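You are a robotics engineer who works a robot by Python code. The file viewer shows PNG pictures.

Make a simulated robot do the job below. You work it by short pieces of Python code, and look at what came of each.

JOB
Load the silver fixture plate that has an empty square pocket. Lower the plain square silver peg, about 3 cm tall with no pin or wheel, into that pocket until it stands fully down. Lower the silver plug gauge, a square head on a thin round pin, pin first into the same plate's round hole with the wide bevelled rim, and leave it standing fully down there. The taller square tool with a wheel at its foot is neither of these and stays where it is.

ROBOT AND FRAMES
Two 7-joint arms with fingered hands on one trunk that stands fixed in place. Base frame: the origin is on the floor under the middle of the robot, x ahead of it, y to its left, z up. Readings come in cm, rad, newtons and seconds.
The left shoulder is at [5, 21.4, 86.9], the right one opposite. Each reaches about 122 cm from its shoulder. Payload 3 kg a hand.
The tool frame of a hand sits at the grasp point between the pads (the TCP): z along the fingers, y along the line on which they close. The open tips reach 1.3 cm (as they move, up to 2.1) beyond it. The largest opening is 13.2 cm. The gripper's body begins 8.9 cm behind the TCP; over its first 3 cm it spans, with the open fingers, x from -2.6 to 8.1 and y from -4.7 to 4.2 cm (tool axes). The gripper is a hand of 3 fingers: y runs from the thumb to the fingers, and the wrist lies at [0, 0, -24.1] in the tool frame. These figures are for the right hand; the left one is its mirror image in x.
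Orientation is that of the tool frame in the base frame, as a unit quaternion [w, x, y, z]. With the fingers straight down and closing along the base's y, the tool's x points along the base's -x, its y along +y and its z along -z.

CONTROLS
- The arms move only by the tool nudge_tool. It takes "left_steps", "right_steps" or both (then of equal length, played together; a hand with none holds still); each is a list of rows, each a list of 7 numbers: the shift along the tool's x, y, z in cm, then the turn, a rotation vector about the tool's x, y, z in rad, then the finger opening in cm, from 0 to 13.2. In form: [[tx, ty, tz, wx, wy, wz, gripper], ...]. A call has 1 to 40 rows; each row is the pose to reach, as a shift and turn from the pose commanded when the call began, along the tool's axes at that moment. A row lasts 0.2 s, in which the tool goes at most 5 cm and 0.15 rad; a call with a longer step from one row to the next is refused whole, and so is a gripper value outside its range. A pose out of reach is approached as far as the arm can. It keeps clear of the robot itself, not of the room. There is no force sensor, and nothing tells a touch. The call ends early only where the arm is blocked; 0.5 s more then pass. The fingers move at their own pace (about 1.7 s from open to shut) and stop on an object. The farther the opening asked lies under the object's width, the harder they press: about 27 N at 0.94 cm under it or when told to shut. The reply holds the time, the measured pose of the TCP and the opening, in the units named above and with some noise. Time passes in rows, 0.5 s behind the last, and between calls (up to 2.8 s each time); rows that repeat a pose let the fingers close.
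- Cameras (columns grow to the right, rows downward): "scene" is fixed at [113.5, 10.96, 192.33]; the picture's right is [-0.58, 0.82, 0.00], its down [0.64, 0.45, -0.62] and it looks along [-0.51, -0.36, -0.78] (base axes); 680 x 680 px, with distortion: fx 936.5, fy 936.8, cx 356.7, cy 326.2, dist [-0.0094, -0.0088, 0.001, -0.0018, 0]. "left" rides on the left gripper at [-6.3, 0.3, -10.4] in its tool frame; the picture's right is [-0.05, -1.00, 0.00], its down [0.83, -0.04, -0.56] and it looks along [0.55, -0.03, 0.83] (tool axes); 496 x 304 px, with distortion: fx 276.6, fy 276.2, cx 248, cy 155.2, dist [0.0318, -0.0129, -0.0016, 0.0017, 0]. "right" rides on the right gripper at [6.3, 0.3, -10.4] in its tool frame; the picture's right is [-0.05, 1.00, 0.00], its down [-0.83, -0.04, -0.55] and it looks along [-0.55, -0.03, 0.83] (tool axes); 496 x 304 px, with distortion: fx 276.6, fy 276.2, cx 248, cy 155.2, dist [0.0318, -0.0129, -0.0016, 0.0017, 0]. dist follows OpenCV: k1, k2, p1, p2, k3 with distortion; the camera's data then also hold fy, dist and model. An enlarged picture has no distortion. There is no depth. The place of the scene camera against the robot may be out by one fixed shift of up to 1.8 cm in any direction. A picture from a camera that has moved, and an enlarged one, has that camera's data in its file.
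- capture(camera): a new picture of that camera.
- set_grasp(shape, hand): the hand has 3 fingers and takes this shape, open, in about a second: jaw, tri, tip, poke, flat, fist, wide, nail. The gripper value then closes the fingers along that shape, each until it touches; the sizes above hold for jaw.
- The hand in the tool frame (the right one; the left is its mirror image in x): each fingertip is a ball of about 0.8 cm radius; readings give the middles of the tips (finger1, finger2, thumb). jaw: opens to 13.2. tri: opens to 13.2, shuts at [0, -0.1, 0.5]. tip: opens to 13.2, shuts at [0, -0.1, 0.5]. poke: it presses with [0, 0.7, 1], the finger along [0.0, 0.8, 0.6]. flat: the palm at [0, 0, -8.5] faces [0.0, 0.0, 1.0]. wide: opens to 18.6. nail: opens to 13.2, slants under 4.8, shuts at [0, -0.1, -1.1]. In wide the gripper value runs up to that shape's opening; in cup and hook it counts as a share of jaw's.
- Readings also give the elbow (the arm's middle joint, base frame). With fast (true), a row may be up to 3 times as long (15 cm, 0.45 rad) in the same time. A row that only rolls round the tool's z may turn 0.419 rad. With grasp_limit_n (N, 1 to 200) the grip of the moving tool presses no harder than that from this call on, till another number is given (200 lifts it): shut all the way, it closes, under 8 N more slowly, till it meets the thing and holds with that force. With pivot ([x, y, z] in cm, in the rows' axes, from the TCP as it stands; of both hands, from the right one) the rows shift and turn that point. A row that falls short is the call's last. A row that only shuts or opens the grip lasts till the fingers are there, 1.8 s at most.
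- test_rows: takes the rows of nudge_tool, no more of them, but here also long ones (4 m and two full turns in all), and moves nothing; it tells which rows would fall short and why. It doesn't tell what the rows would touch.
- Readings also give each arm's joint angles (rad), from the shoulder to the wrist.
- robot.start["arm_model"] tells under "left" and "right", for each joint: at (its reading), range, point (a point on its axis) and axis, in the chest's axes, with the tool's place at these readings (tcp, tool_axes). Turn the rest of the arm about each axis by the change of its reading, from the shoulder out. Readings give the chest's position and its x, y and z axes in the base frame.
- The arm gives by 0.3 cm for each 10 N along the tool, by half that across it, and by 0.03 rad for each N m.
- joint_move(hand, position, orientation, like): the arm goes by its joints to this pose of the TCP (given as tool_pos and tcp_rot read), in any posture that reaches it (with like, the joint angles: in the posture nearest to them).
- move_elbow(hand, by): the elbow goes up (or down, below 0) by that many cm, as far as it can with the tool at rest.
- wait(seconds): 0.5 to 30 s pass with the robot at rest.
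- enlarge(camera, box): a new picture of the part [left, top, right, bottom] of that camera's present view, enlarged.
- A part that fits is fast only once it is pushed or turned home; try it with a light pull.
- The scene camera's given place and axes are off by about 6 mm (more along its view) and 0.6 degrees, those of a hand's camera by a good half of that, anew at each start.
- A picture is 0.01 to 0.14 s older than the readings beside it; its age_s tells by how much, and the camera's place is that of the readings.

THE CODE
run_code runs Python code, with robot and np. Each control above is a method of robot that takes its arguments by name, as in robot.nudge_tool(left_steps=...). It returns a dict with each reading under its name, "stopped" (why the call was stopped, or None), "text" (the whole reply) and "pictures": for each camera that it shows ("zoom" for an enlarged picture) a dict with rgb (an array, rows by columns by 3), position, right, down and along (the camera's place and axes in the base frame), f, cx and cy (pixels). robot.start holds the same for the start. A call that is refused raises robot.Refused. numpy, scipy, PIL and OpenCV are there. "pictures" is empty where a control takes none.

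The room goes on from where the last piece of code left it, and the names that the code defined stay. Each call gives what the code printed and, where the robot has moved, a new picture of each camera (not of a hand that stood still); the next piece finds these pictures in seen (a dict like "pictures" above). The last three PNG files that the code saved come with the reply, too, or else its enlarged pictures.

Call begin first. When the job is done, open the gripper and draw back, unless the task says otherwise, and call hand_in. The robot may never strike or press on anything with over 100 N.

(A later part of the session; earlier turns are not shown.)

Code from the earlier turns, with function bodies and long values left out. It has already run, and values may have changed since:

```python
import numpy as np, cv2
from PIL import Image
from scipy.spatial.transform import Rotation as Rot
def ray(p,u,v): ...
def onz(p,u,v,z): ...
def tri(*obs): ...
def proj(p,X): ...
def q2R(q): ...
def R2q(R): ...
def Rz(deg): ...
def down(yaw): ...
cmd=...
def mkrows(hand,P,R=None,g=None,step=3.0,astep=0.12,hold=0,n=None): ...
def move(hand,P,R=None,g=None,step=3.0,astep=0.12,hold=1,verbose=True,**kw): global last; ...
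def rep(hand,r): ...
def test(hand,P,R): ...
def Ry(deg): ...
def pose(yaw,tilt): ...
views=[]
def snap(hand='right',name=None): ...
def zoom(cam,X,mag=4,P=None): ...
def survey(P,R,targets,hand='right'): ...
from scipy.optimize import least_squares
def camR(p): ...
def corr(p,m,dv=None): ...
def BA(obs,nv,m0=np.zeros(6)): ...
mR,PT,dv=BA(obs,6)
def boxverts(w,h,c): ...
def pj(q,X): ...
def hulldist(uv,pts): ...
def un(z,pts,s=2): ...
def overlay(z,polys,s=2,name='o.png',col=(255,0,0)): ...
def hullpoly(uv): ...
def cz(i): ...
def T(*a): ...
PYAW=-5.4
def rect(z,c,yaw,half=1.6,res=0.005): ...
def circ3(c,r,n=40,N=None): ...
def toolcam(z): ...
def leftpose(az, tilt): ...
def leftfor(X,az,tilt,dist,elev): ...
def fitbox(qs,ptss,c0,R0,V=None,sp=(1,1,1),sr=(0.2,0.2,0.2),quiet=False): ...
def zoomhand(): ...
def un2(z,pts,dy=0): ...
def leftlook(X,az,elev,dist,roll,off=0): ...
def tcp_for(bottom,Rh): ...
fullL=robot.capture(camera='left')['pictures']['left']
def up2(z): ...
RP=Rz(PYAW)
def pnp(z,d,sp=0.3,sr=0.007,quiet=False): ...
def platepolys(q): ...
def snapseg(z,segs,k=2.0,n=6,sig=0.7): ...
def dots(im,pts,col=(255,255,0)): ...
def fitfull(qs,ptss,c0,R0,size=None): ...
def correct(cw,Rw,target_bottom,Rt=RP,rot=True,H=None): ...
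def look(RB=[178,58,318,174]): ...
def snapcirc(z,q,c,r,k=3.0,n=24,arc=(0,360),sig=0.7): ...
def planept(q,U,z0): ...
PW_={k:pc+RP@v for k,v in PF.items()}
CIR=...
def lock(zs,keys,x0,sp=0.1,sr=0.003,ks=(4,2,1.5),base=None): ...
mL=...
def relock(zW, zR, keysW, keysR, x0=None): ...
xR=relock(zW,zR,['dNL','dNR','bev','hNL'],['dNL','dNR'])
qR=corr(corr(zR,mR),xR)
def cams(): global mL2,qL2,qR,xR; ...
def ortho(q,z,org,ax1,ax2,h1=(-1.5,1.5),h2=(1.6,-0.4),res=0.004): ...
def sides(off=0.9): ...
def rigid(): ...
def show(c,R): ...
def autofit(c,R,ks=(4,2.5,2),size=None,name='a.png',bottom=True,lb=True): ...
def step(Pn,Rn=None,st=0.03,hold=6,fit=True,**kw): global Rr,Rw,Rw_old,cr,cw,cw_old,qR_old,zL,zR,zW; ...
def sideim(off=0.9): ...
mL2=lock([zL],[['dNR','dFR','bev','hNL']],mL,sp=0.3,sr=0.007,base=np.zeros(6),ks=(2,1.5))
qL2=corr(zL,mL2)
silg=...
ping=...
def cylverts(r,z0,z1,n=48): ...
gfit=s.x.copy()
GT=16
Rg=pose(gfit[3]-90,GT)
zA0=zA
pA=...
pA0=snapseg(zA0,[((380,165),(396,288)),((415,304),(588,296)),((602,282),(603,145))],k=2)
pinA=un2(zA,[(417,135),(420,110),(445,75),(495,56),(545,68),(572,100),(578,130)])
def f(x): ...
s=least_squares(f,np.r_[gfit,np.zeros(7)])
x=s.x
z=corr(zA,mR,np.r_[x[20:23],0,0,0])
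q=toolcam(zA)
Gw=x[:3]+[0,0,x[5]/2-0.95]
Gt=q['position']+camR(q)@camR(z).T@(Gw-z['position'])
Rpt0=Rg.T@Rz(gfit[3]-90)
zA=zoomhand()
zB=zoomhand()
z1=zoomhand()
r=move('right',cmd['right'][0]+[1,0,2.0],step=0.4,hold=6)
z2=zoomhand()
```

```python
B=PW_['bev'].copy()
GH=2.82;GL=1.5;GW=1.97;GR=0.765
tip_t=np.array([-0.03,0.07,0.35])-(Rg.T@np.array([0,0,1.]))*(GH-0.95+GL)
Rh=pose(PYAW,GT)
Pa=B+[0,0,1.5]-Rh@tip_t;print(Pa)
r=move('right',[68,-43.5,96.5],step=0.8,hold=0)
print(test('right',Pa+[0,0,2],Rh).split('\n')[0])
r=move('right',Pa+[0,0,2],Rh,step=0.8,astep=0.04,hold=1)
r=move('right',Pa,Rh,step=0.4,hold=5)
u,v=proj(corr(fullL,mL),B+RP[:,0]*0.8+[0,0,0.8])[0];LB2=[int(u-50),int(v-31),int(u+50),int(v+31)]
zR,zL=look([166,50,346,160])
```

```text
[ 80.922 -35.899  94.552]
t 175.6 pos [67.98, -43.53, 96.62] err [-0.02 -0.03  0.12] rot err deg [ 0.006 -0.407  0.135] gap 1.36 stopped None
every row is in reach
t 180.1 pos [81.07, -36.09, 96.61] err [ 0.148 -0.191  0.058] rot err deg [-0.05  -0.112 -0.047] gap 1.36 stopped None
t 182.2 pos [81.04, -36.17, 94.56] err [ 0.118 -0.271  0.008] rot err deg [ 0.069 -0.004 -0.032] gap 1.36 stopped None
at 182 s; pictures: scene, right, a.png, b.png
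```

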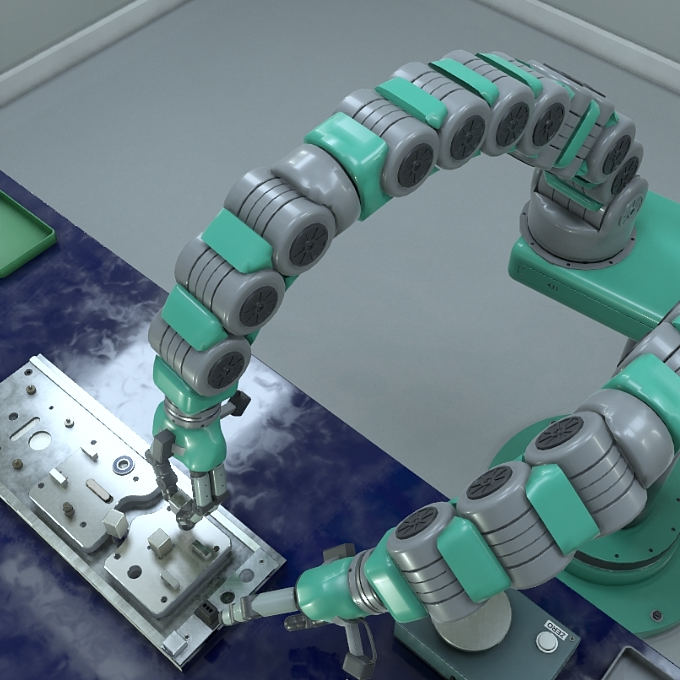

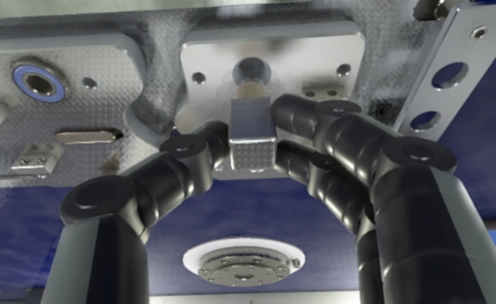

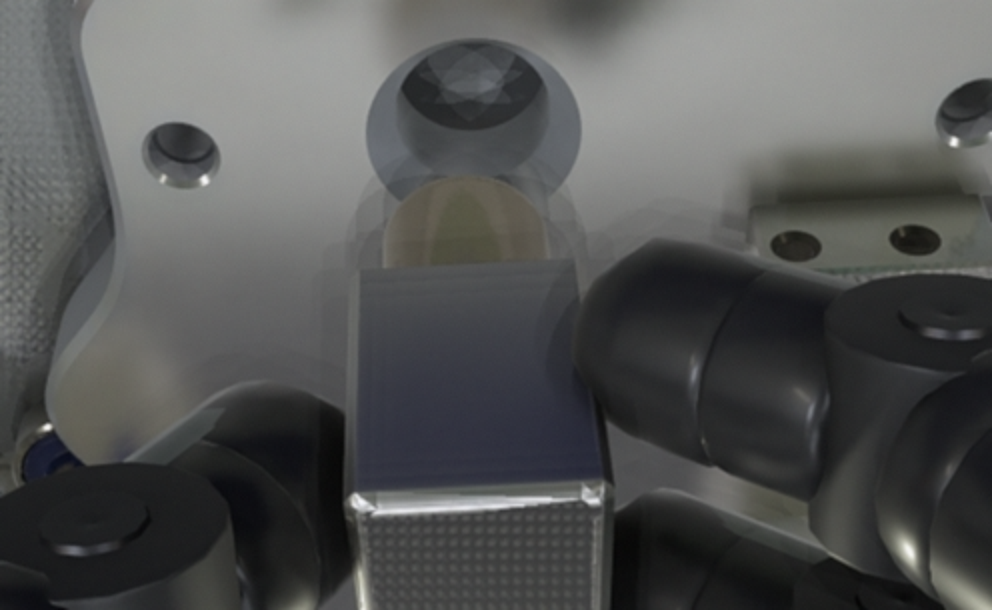

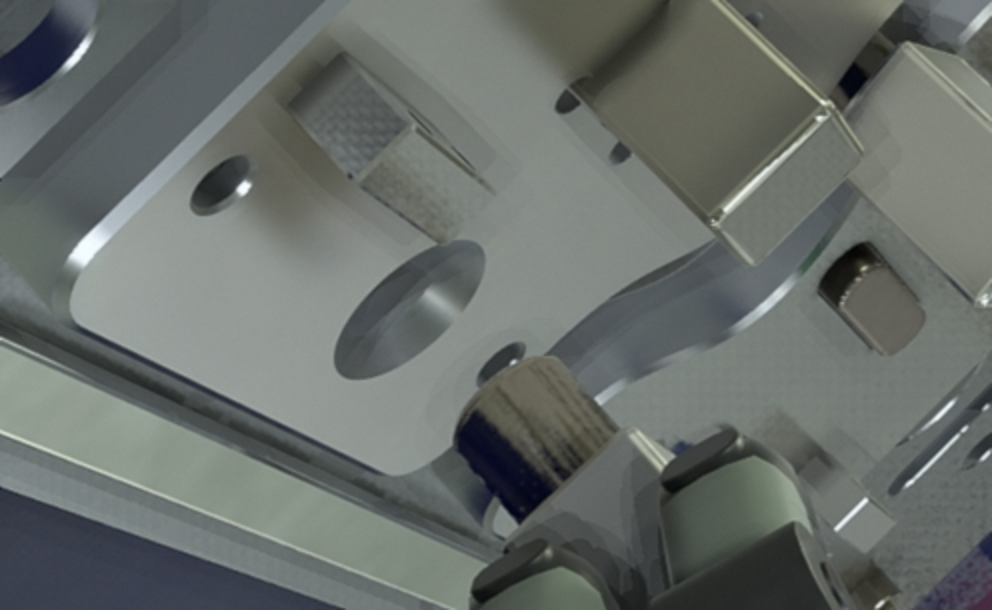

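```python
zW=robot.enlarge(camera='right',box=[175,40,375,162])['pictures']['zoom']
CIR['bev']=(1.085,(70,290))
def camsG(kW=['bev','hNL','hNR'],kR=['bev','hNL'],kL=['bev','hNR']):
    global xR,qR,qL2,mL2
    xR=relock(zW,zR,kW,kR);qR=corr(corr(zR,mR),xR)
    CIR['bev']=(1.085,(-20,200))
    mL2=lock([zL],[kL],mL2,sp=0.3,sr=0.007,base=np.zeros(6),ks=(2.5,1.5));qL2=corr(zL,mL2)
    CIR['bev']=(1.085,(70,290))
camsG()
def gmodel(tip,R,r=None,L=None):
    r=r or GR;L=L or GL
    pin=np.vstack([cylverts(r,0.06,L),cylverts(r-0.06,0,0.01)])@R.T+tip
    head=(boxverts(GW,GH,0.09)+[0,0,L+GH/2])@R.T+tip
    return pin,head
def fitG(pinR,headR,pinL,headL,tip0,R0,free=False):
    def f(x):
        R=R0@Rot.from_rotvec(x[3:6]).as_matrix();pin,head=gmodel(tip0+x[:3],R,x[6],x[7]);res=[]
        for q,V,p in ((qR,pin,pinR),(qR,head,headR),(qL2,pin,pinL),(qL2,head,headL)):
            if len(p):res+=list(hulldist(pj(q,V),p)/0.5)
        return np.r_[res,(x[6]-GR)/(0.03 if free else 1e-3),(x[7]-GL)/(0.1 if free else 1e-3),x[3:6]/0.05]
    s=least_squares(f,np.r_[np.zeros(6),GR,GL],loss='soft_l1');x=s.x;R=R0@Rot.from_rotvec(x[3:6]).as_matrix();tip=tip0+x[:3]
    sd=np.sqrt(np.diag(np.linalg.inv(s.jac.T@s.jac)))
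    print('tip',RP.T@(tip-B),'rot',np.degrees(Rot.from_matrix(RP.T@R).as_rotvec()),'r,L',x[6:],'sd',sd[:3],np.degrees(sd[3:6]),'rms',0.5*np.sqrt(np.mean(s.fun[:-5]**2)))
    return tip,R,x[6],x[7]
def showG(tip,R,pr=[],pl=[],name='a.png'):
    ims=[]
    for z,q,p in ((zR,qR,pr),(zL,qL2,pl)):
        pin,head=gmodel(tip,R)
        ims.append(dots(overlay(z,[hullpoly(pj(q,pin)),hullpoly(pj(q,head)),(pj(q,circ3(B,1.085)),(0,255,0)),(pj(q,circ3(B-[0,0,0.4],0.787)),(0,255,255))],name=None),p)[:608,220:780])
    Image.fromarray(np.hstack(ims)).save(name)
pinR=un2(zR,[(383,262),(384,243),(395,211),(425,186),(467,175),(510,184),(540,210),(549,240),(550,255)])
headR=np.vstack([snapseg(zR,[((350,290),(344,395)),((368,267),(568,259)),((603,410),(610,475))]),un2(zR,[(345,490),(612,500),(611,590),(357,595)])])
pinL=np.vstack([snapseg(zL,[((458,452),(516,519)),((570,372),(614,424))]),un2(zL,[(454,432),(468,403),(495,375),(530,356),(555,358)])])
headL=snapseg(zL,[((512,535),(622,433)),((640,431),(670,455))])
tip,Rgw,GR,GL=fitG(pinR,headR,pinL,headL,B+[0,0,1.5],RP,free=True)
showG(tip,Rgw,np.vstack([pinR,headR]),np.vstack([pinL,headL]))
```

```text
lock [ 0.077 -0.023 -0.027] [ 0.013 -0.048  0.125] n 118 med px 0.1211657613529685
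lock [ 0.123  0.339 -0.078] [-0.459 -0.163  0.372] n 44 med px 0.05237677663119233
tip [ 0.088 -0.105  1.572] rot [-0.544 -0.833  0.265] r,L [0.767 1.555] sd [0.006 0.006 0.008] [0.108 0.239 0.319] rms 0.5753965920738411
at 182 s; pictures: a.png
```

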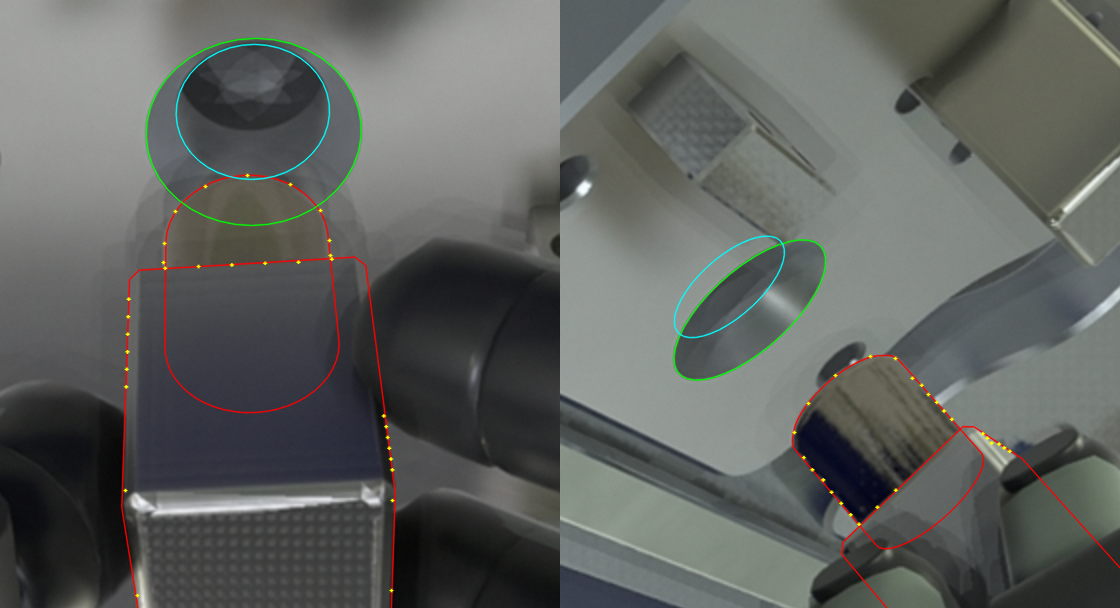

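```python
def corrG(tip,R,target,rot=True):
    dR=np.eye(3)
    if rot:
        w=np.cross(R[:,2],[0,0,1.]);dR=Rot.from_rotvec(w).as_matrix()
    P,Rc,g=cmd['right'];return np.array(target)+dR@(P-tip),dR@Rc
def stepG(Pn,Rn=None,st=0.05,hold=6):
    global zR,zL,zW,tip,Rgw
    r=move('right',Pn,Rn,step=st,astep=0.005,hold=hold)
    zR,zL=look([166,50,346,160]);zW=robot.enlarge(camera='right',box=[155,40,385,180])['pictures']['zoom']
    qo=qR;camsG()
    dR=camR(qR)@camR(qo).T;tip=qR['position']+dR@(tip-qo['position']);Rgw=dR@Rgw
    print('rigid tip',RP.T@(tip-B),'rot',np.degrees(Rot.from_matrix(RP.T@Rgw).as_rotvec()))
    showG(tip,Rgw,name='c.png');return r
Pn,Rn=corrG(tip,Rgw,B+[0,0,0.1])
r=stepG(Pn,Rn,st=0.15)
```

```text
t 185.5 pos [80.9, -35.85, 93.12] err [ 0.006 -0.025  0.037] rot err deg [-0.043  0.005 -0.081] gap 1.36 stopped None
lock [-0.028 -0.031 -0.007] [ 0.039 -0.021  0.04 ] n 101 med px 0.2297609785131643
lock [ 0.118  0.338 -0.096] [-0.466 -0.143  0.432] n 44 med px 0.07915303072340987
rigid tip [-0.027  0.036  0.1  ] rot [-0.1    0.002  0.254]
at 186 s; pictures: scene, right, a.png, b.png, c.png
```

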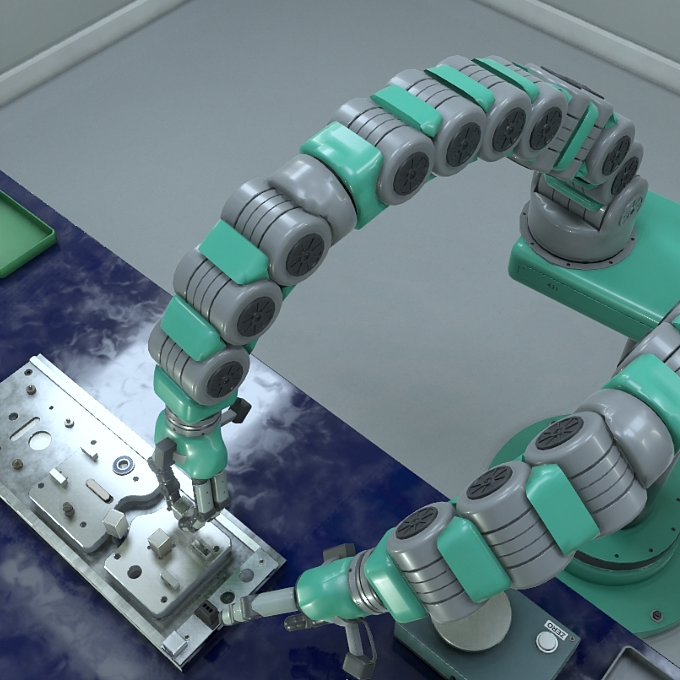

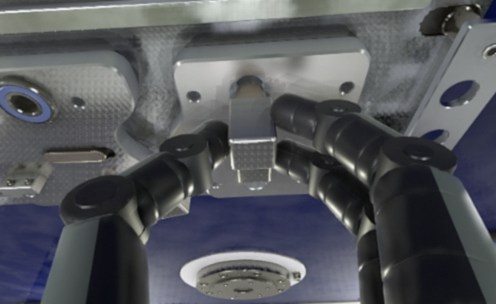

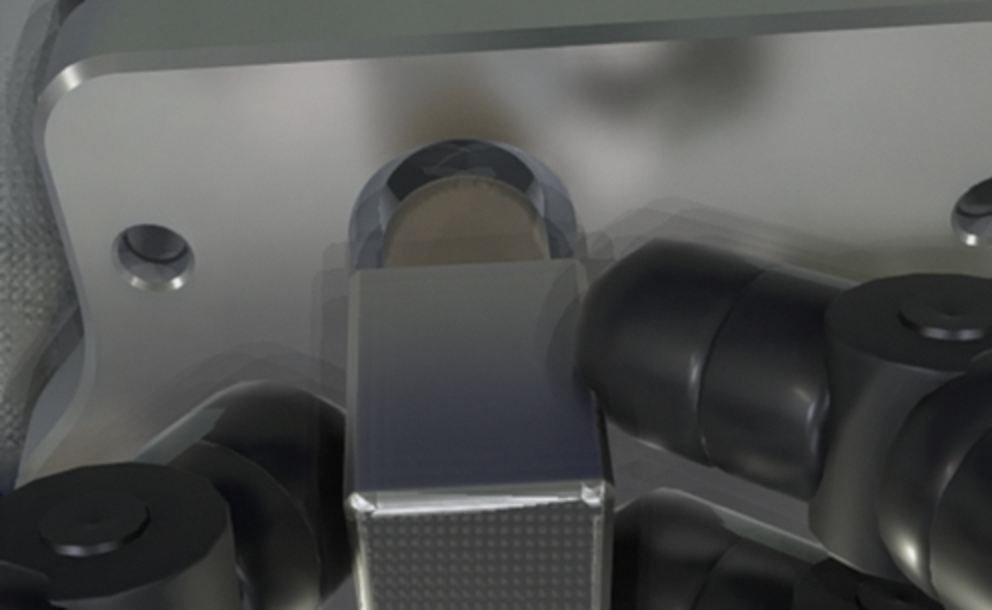

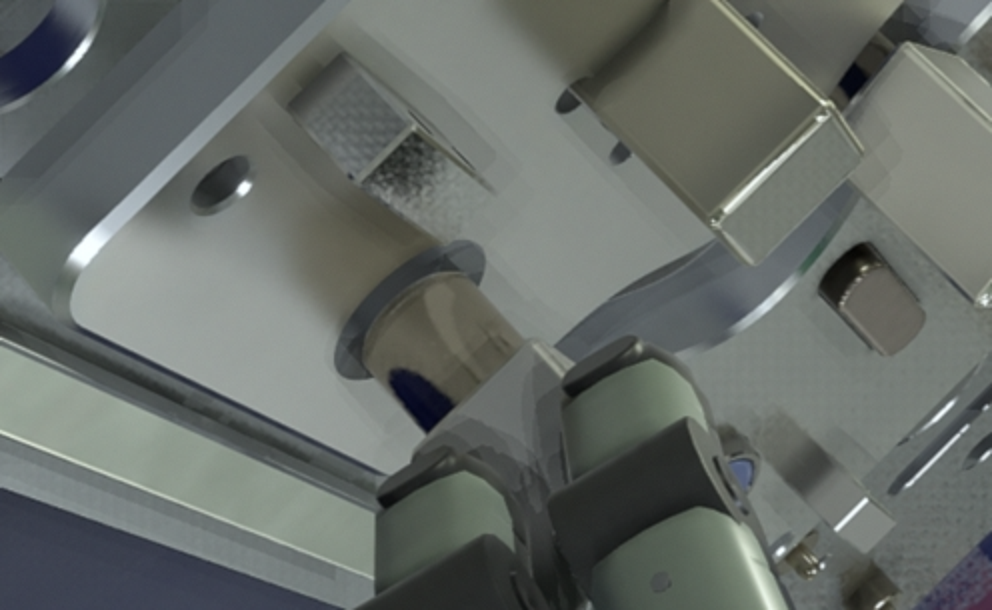

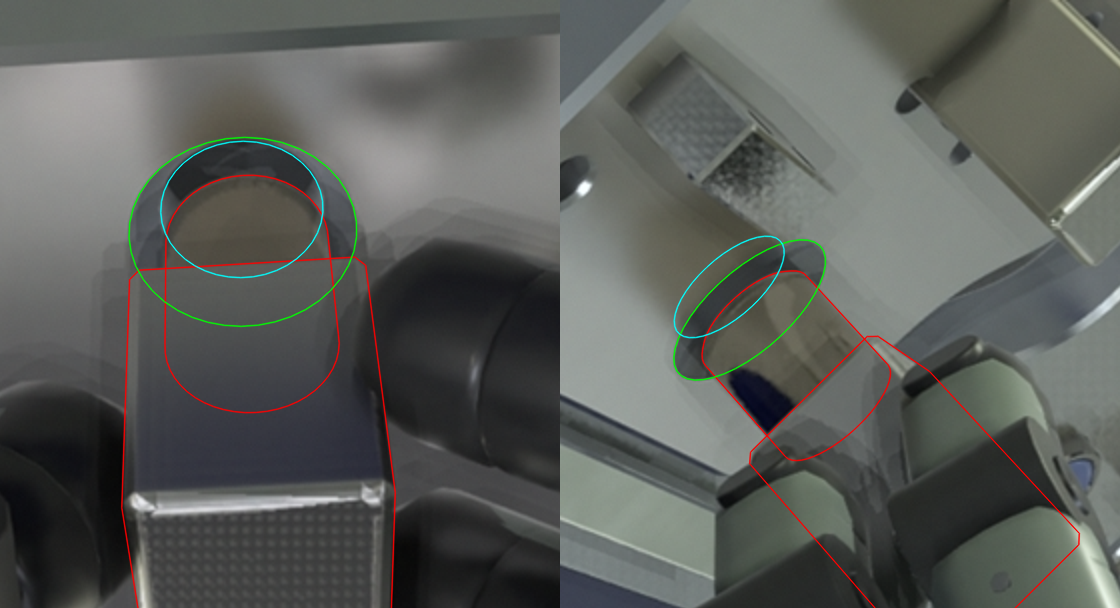

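```python
r=stepG(cmd['right'][0]+RP@np.array([0.02,-0.035,-0.35]))
d=RP.T@(tip-B)
r=stepG(cmd['right'][0]+RP@np.array([-0.7*d[0],-0.7*d[1],-0.40]),st=0.04)
```

```text
t 188.4 pos [80.87, -36.01, 92.85] err [-0.04  -0.148  0.117] rot err deg [-0.043  0.005 -0.081] gap 1.37 stopped None
lock [-0.038  0.067  0.072] [-0.014 -0.15   0.002] n 94 med px 0.22784008814137952
lock [ 0.124  0.378 -0.111] [-0.389 -0.152  0.382] n 41 med px 0.1142712868196382
rigid tip [-0.027  0.033 -0.245] rot [-0.117 -0.089  0.26 ]
t 191.9 pos [81.03, -36.19, 92.35] err [ 0.103 -0.303  0.017] rot err deg [-0.043  0.005 -0.081] gap 1.37 stopped None
lock [-0.026  0.101 -0.047] [-0.043 -0.274 -0.138] n 100 med px 0.20001274801483288
lock [ 0.09   0.326 -0.042] [-0.492 -0.101  0.408] n 44 med px 0.1442253661381041
rigid tip [ 0.039 -0.036 -0.588] rot [-0.21   0.018  0.147]
at 192 s; pictures: scene, right, a.png, b.png, c.png
```

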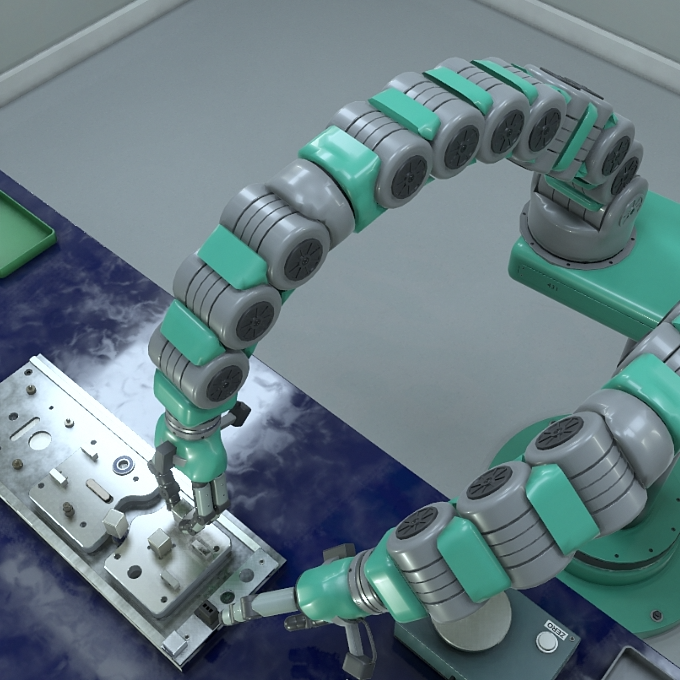

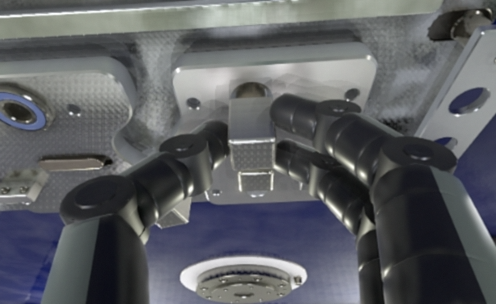

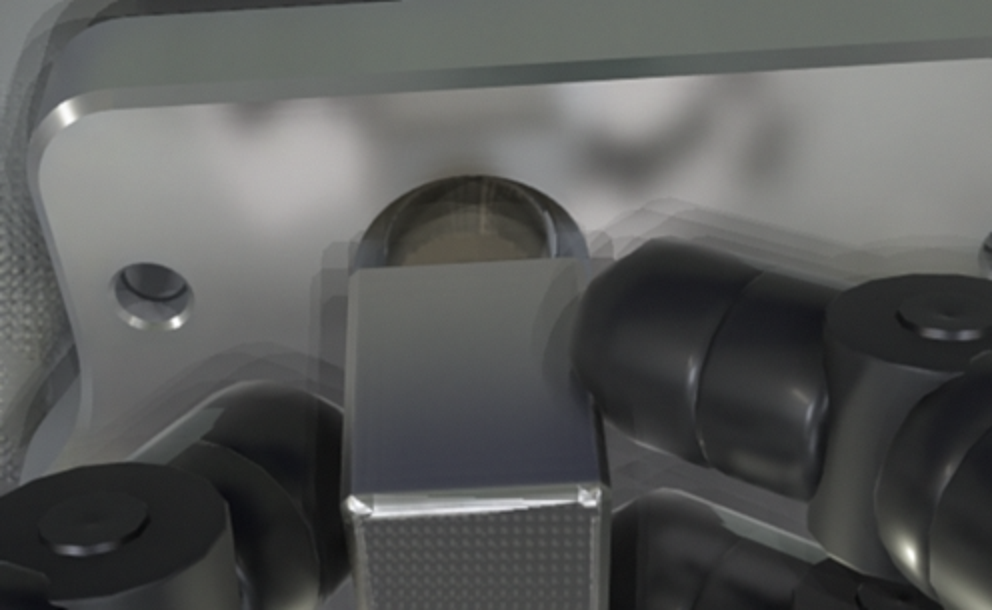

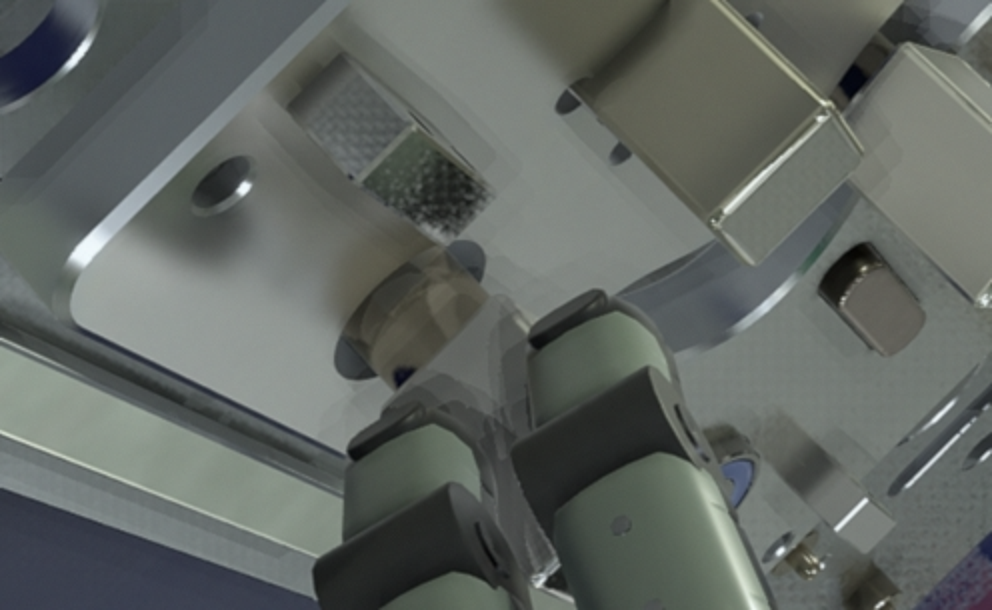

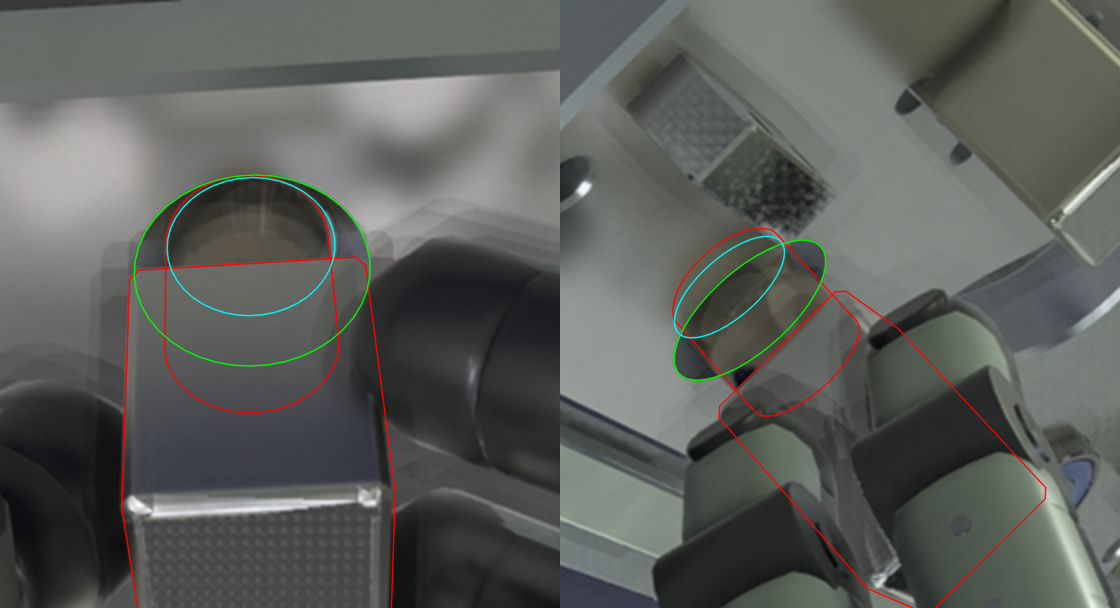

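```python
ims=[]
for d in ([-0.02,0.025,-0.25],[0,0,-0.25]):
    r=stepG(cmd['right'][0]+RP@np.array(d),st=0.04);ims.append(np.array(Image.open('c.png')))
Image.fromarray(np.vstack(ims)).save('c.png')
```

```text
t 194.6 pos [81.07, -36.1, 92.13] err [ 0.161 -0.24   0.047] rot err deg [-0.043  0.005 -0.081] gap 1.37 stopped None
lock [-0.017  0.066 -0.12 ] [-0.021 -0.223 -0.062] n 94 med px 0.1883848679997947
lock [ 0.068  0.341 -0.048] [-0.469 -0.063  0.468] n 44 med px 0.1902046813306205
rigid tip [ 0.014 -0.004 -0.827] rot [-0.219 -0.099  0.135]
t 197.3 pos [80.97, -36.04, 91.94] err [ 0.061 -0.18   0.107] rot err deg [-0.043  0.005 -0.081] gap 1.37 stopped None
lock [-0.035 -0.049  0.043] [ 0.006 -0.021  0.043] n 85 med px 0.2194870504071635
lock [ 0.069  0.346 -0.053] [-0.447 -0.066  0.417] n 45 med px 0.18795097576646835
rigid tip [ 0.026 -0.006 -1.106] rot [-0.102 -0.065  0.218]
at 197 s; pictures: scene, right, a.png, b.png, c.png
```

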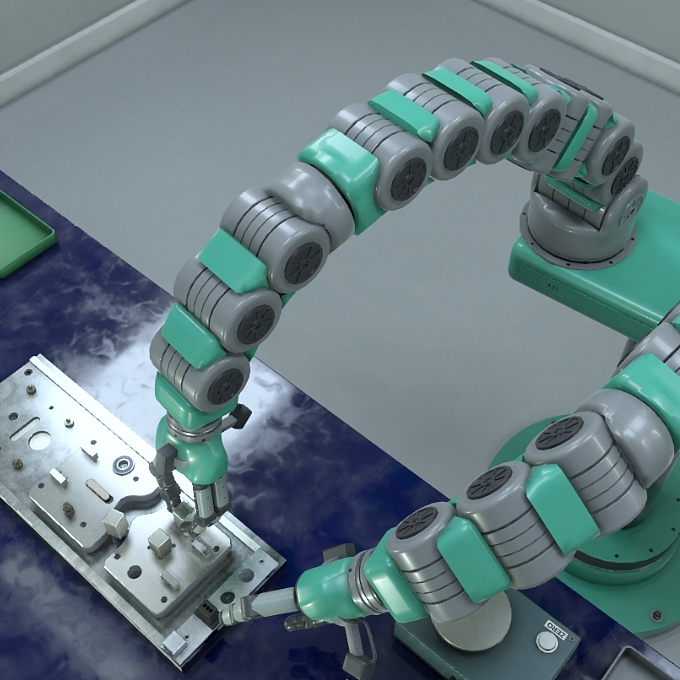

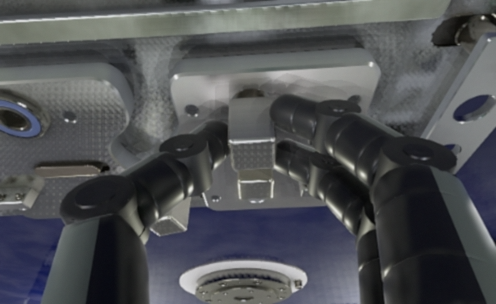

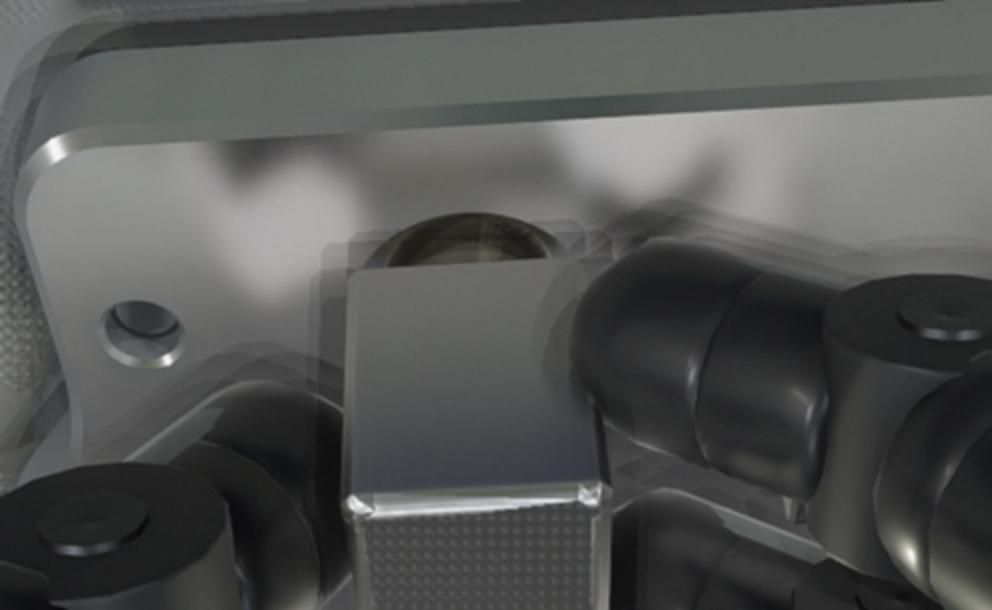

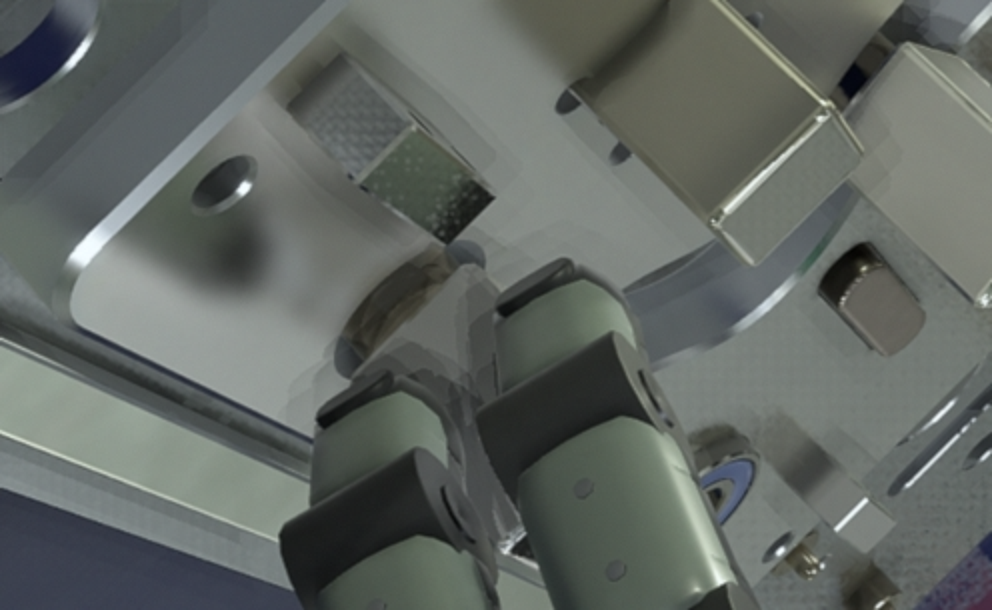

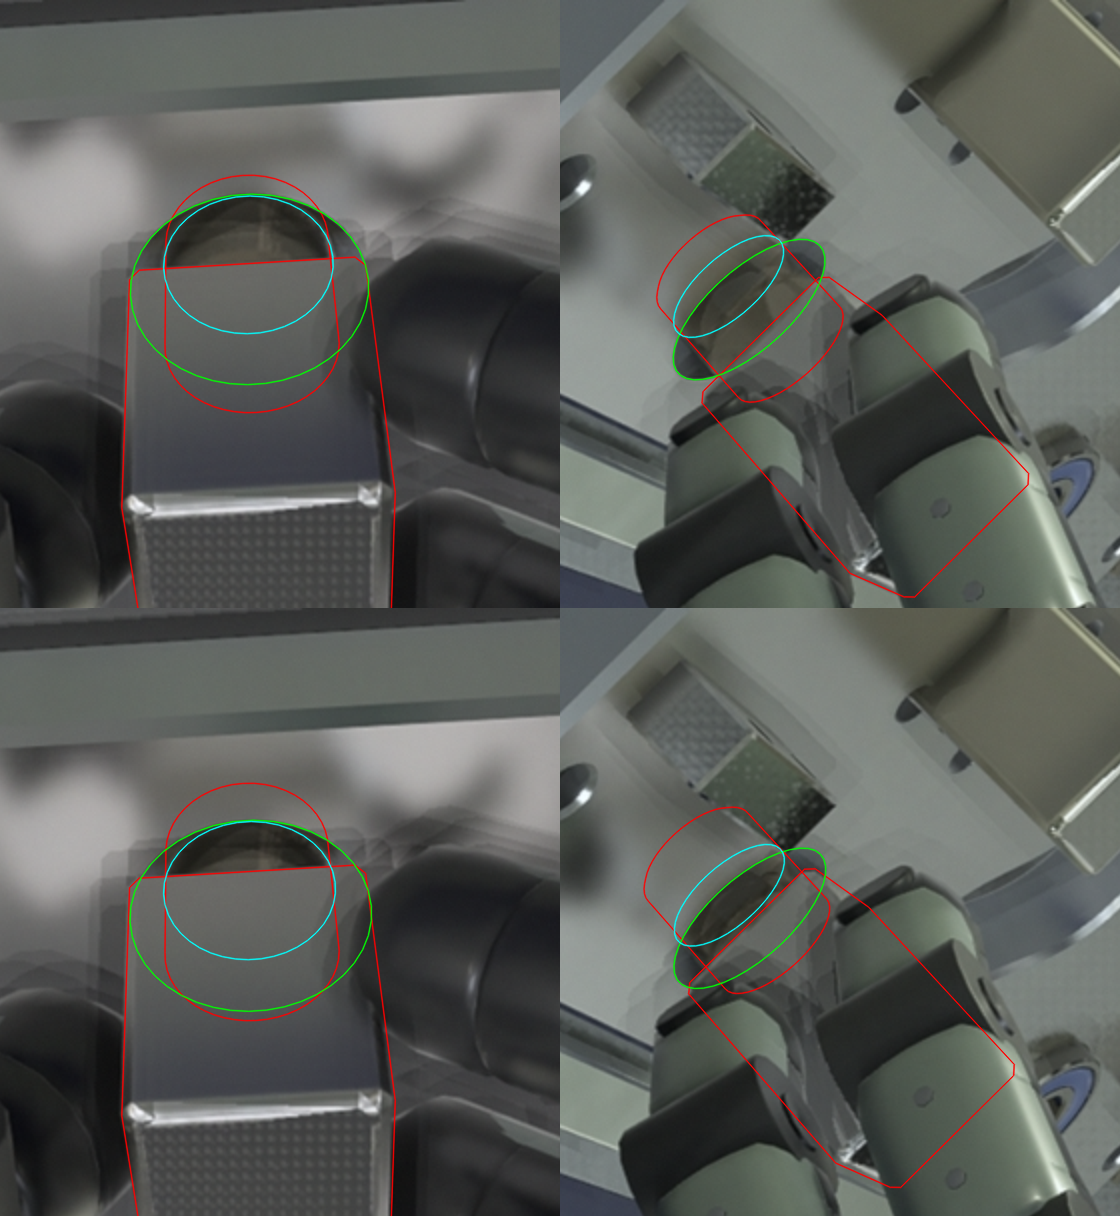

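```python
ims=[]
for d in ([0,0,-0.15],[0,0,-0.15],[0,0,-0.15]):
    r=stepG(cmd['right'][0]+RP@np.array(d),st=0.04);ims.append(np.array(Image.open('c.png'))[130:560])
Image.fromarray(np.vstack(ims)).save('c.png')
```

```text
t 199.4 pos [81.11, -36.02, 91.88] err [ 0.201 -0.16   0.197] rot err deg [-0.043  0.005 -0.081] gap 1.37 stopped None
lock [-0.074  0.09  -0.167] [0.025 0.687 0.28 ] n 75 med px 0.2249210062710396
lock [ 0.07   0.391 -0.07 ] [-0.38  -0.053  0.515] n 40 med px 0.11511473785412868
rigid tip [-0.037  0.022 -1.132] rot [ 0.525 -0.088  0.665]
t 201.5 pos [81.03, -36.01, 91.66] err [ 0.121 -0.15   0.127] rot err deg [-0.156  0.01  -0.096] gap 1.44 stopped None
lock [0.146 0.011 0.032] [0.03  0.016 0.02 ] n 74 med px 0.24341152052925405
lock [ 0.056  0.39  -0.059] [-0.369 -0.031  0.453] n 39 med px 0.19117419282157055
rigid tip [ 0.035 -0.012 -1.341] rot [-0.174 -0.129  0.195]
t 203.6 pos [80.96, -35.91, 91.38] err [ 0.051 -0.05  -0.003] rot err deg [-0.162 -0.103 -0.096] gap 1.44 stopped None
lock [0.011 0.013 0.001] [0.025 0.084 0.007] n 78 med px 0.2558784947689398
lock [-0.111  0.306  0.169] [-0.498  0.239  0.091] n 37 med px 0.17776573201115528
rigid tip [ 0.013  0.027 -1.552] rot [ 0.05  -0.067  0.349]
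at 204 s; pictures: scene, right, a.png, b.png, c.png
```

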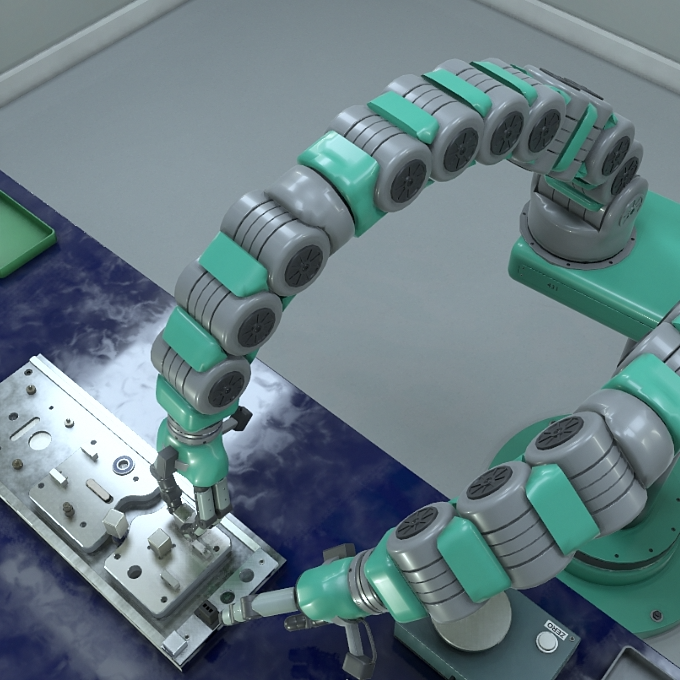

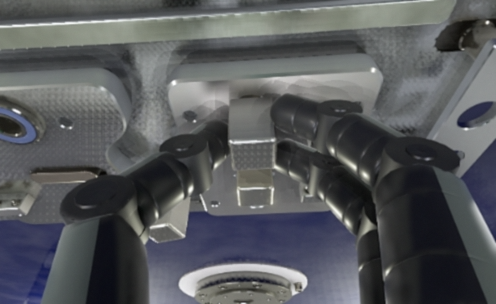

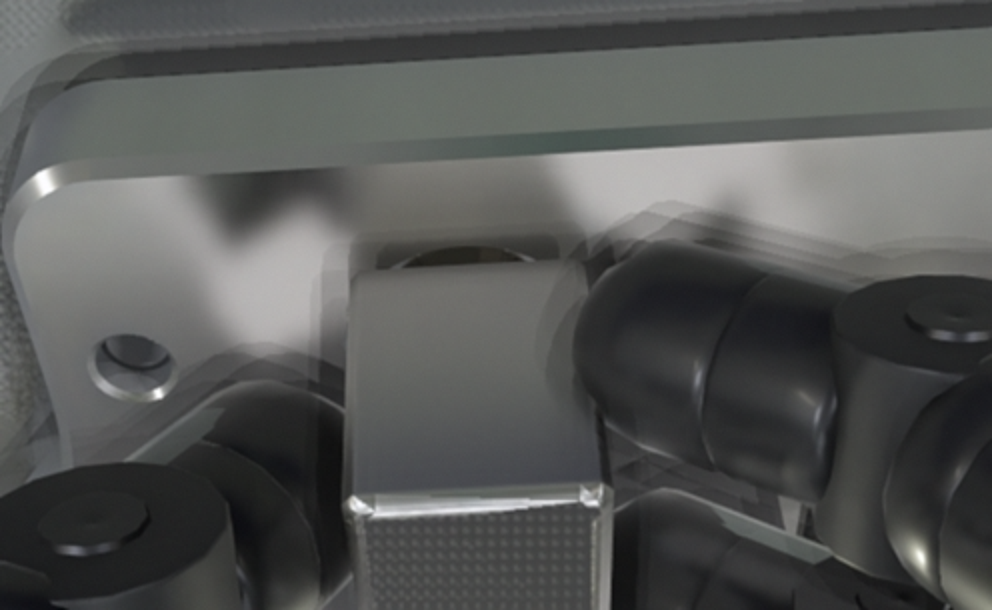

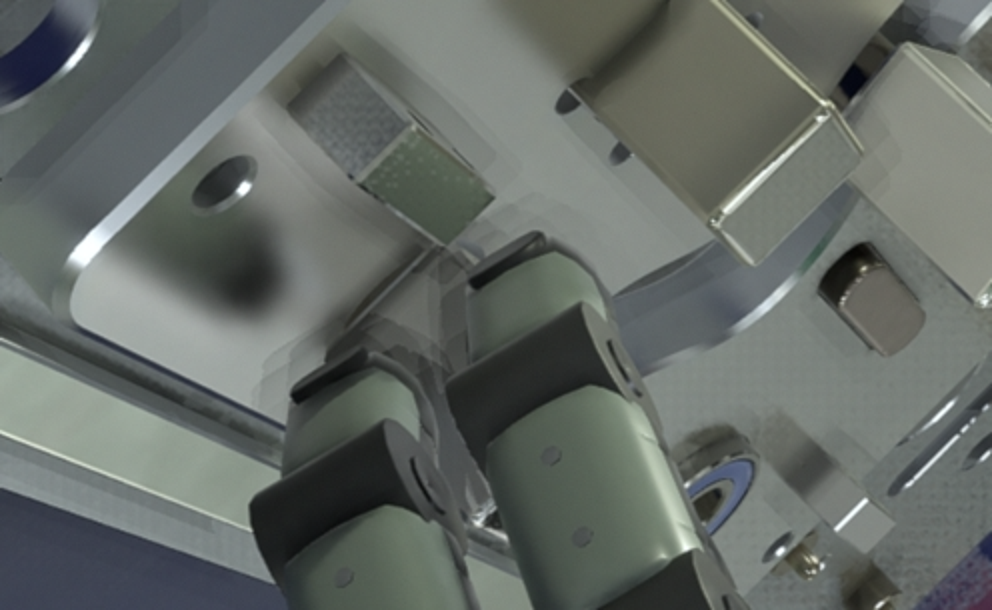

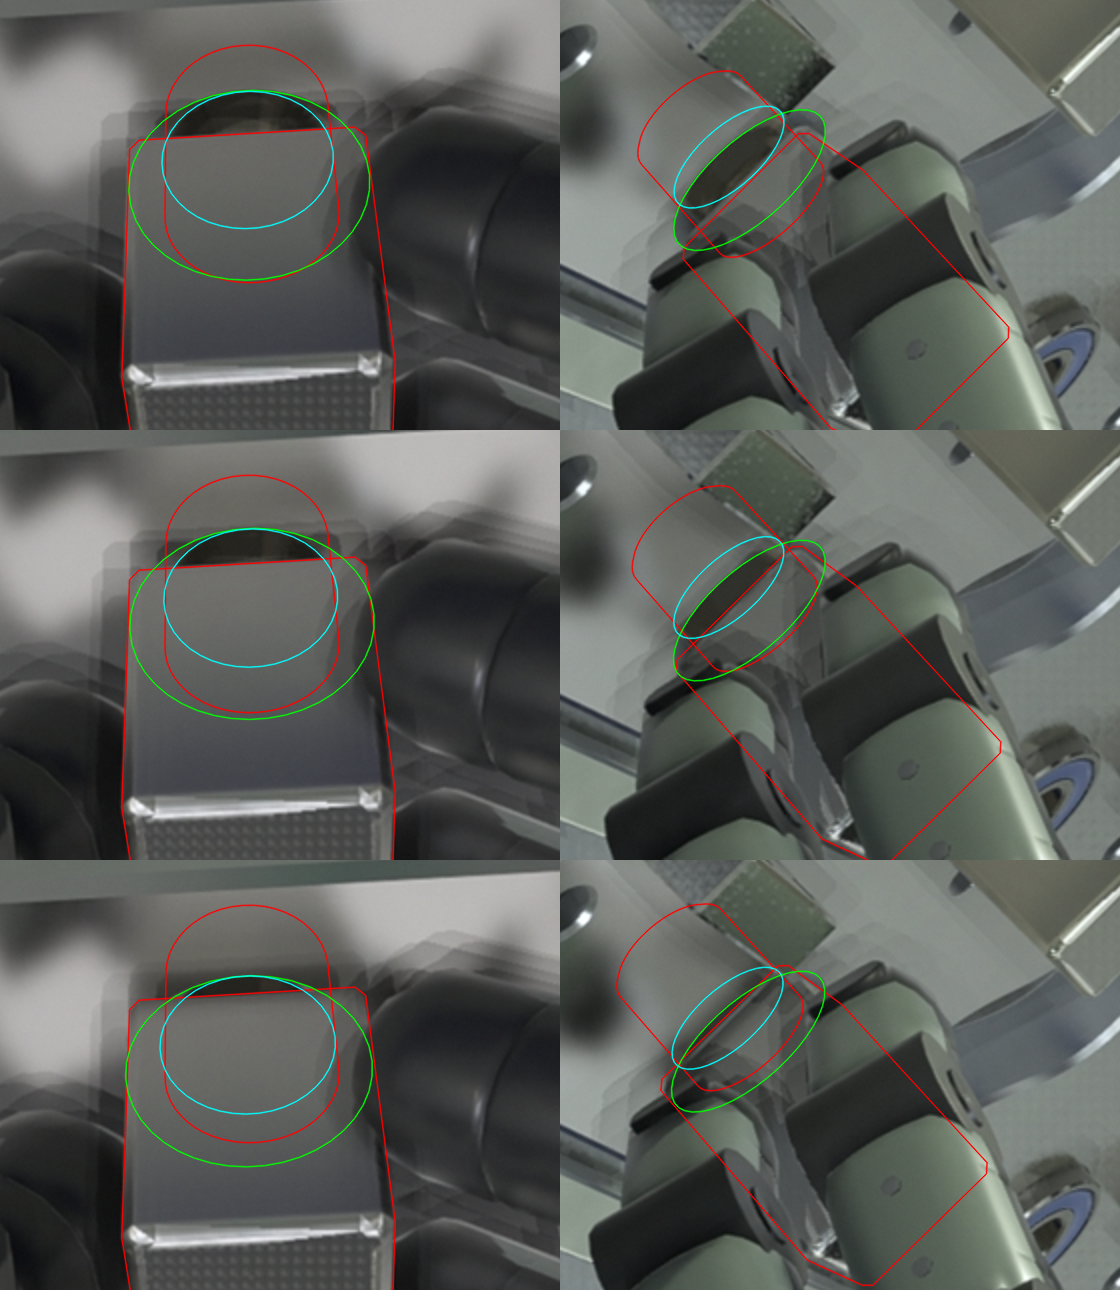

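```python
z_before=up2(zR)
r=move('right',cmd['right'][0]+[0,0,-0.1],step=0.04,hold=5)
zR,zL=look([166,50,346,160]);z_press=up2(zR)
r=move('right',cmd['right'][0]+[0,0,0.08],step=0.04,hold=2)
r=move('right',cmd['right'][0],g=3.1,hold=6)
zR,zL=look([166,50,346,160])
Image.fromarray(np.hstack([z_before[100:,260:680],z_press[100:,260:680],up2(zR)[100:,260:680]])).save('a.png')
```

```text
t 205.3 pos [80.97, -35.92, 91.34] err [ 0.061 -0.06   0.057] rot err deg [-0.048 -0.109 -0.081] gap 1.35 stopped None
t 206.2 pos [80.96, -35.92, 91.35] err [ 0.051 -0.06  -0.013] rot err deg [-0.048 -0.109 -0.081] gap 1.34 stopped None
t 208.8 pos [80.96, -35.92, 91.33] err [ 0.051 -0.06  -0.033] rot err deg [-0.048 -0.109 -0.081] gap 3.0 stopped None
at 209 s; pictures: scene, right, b.png, a.png
```

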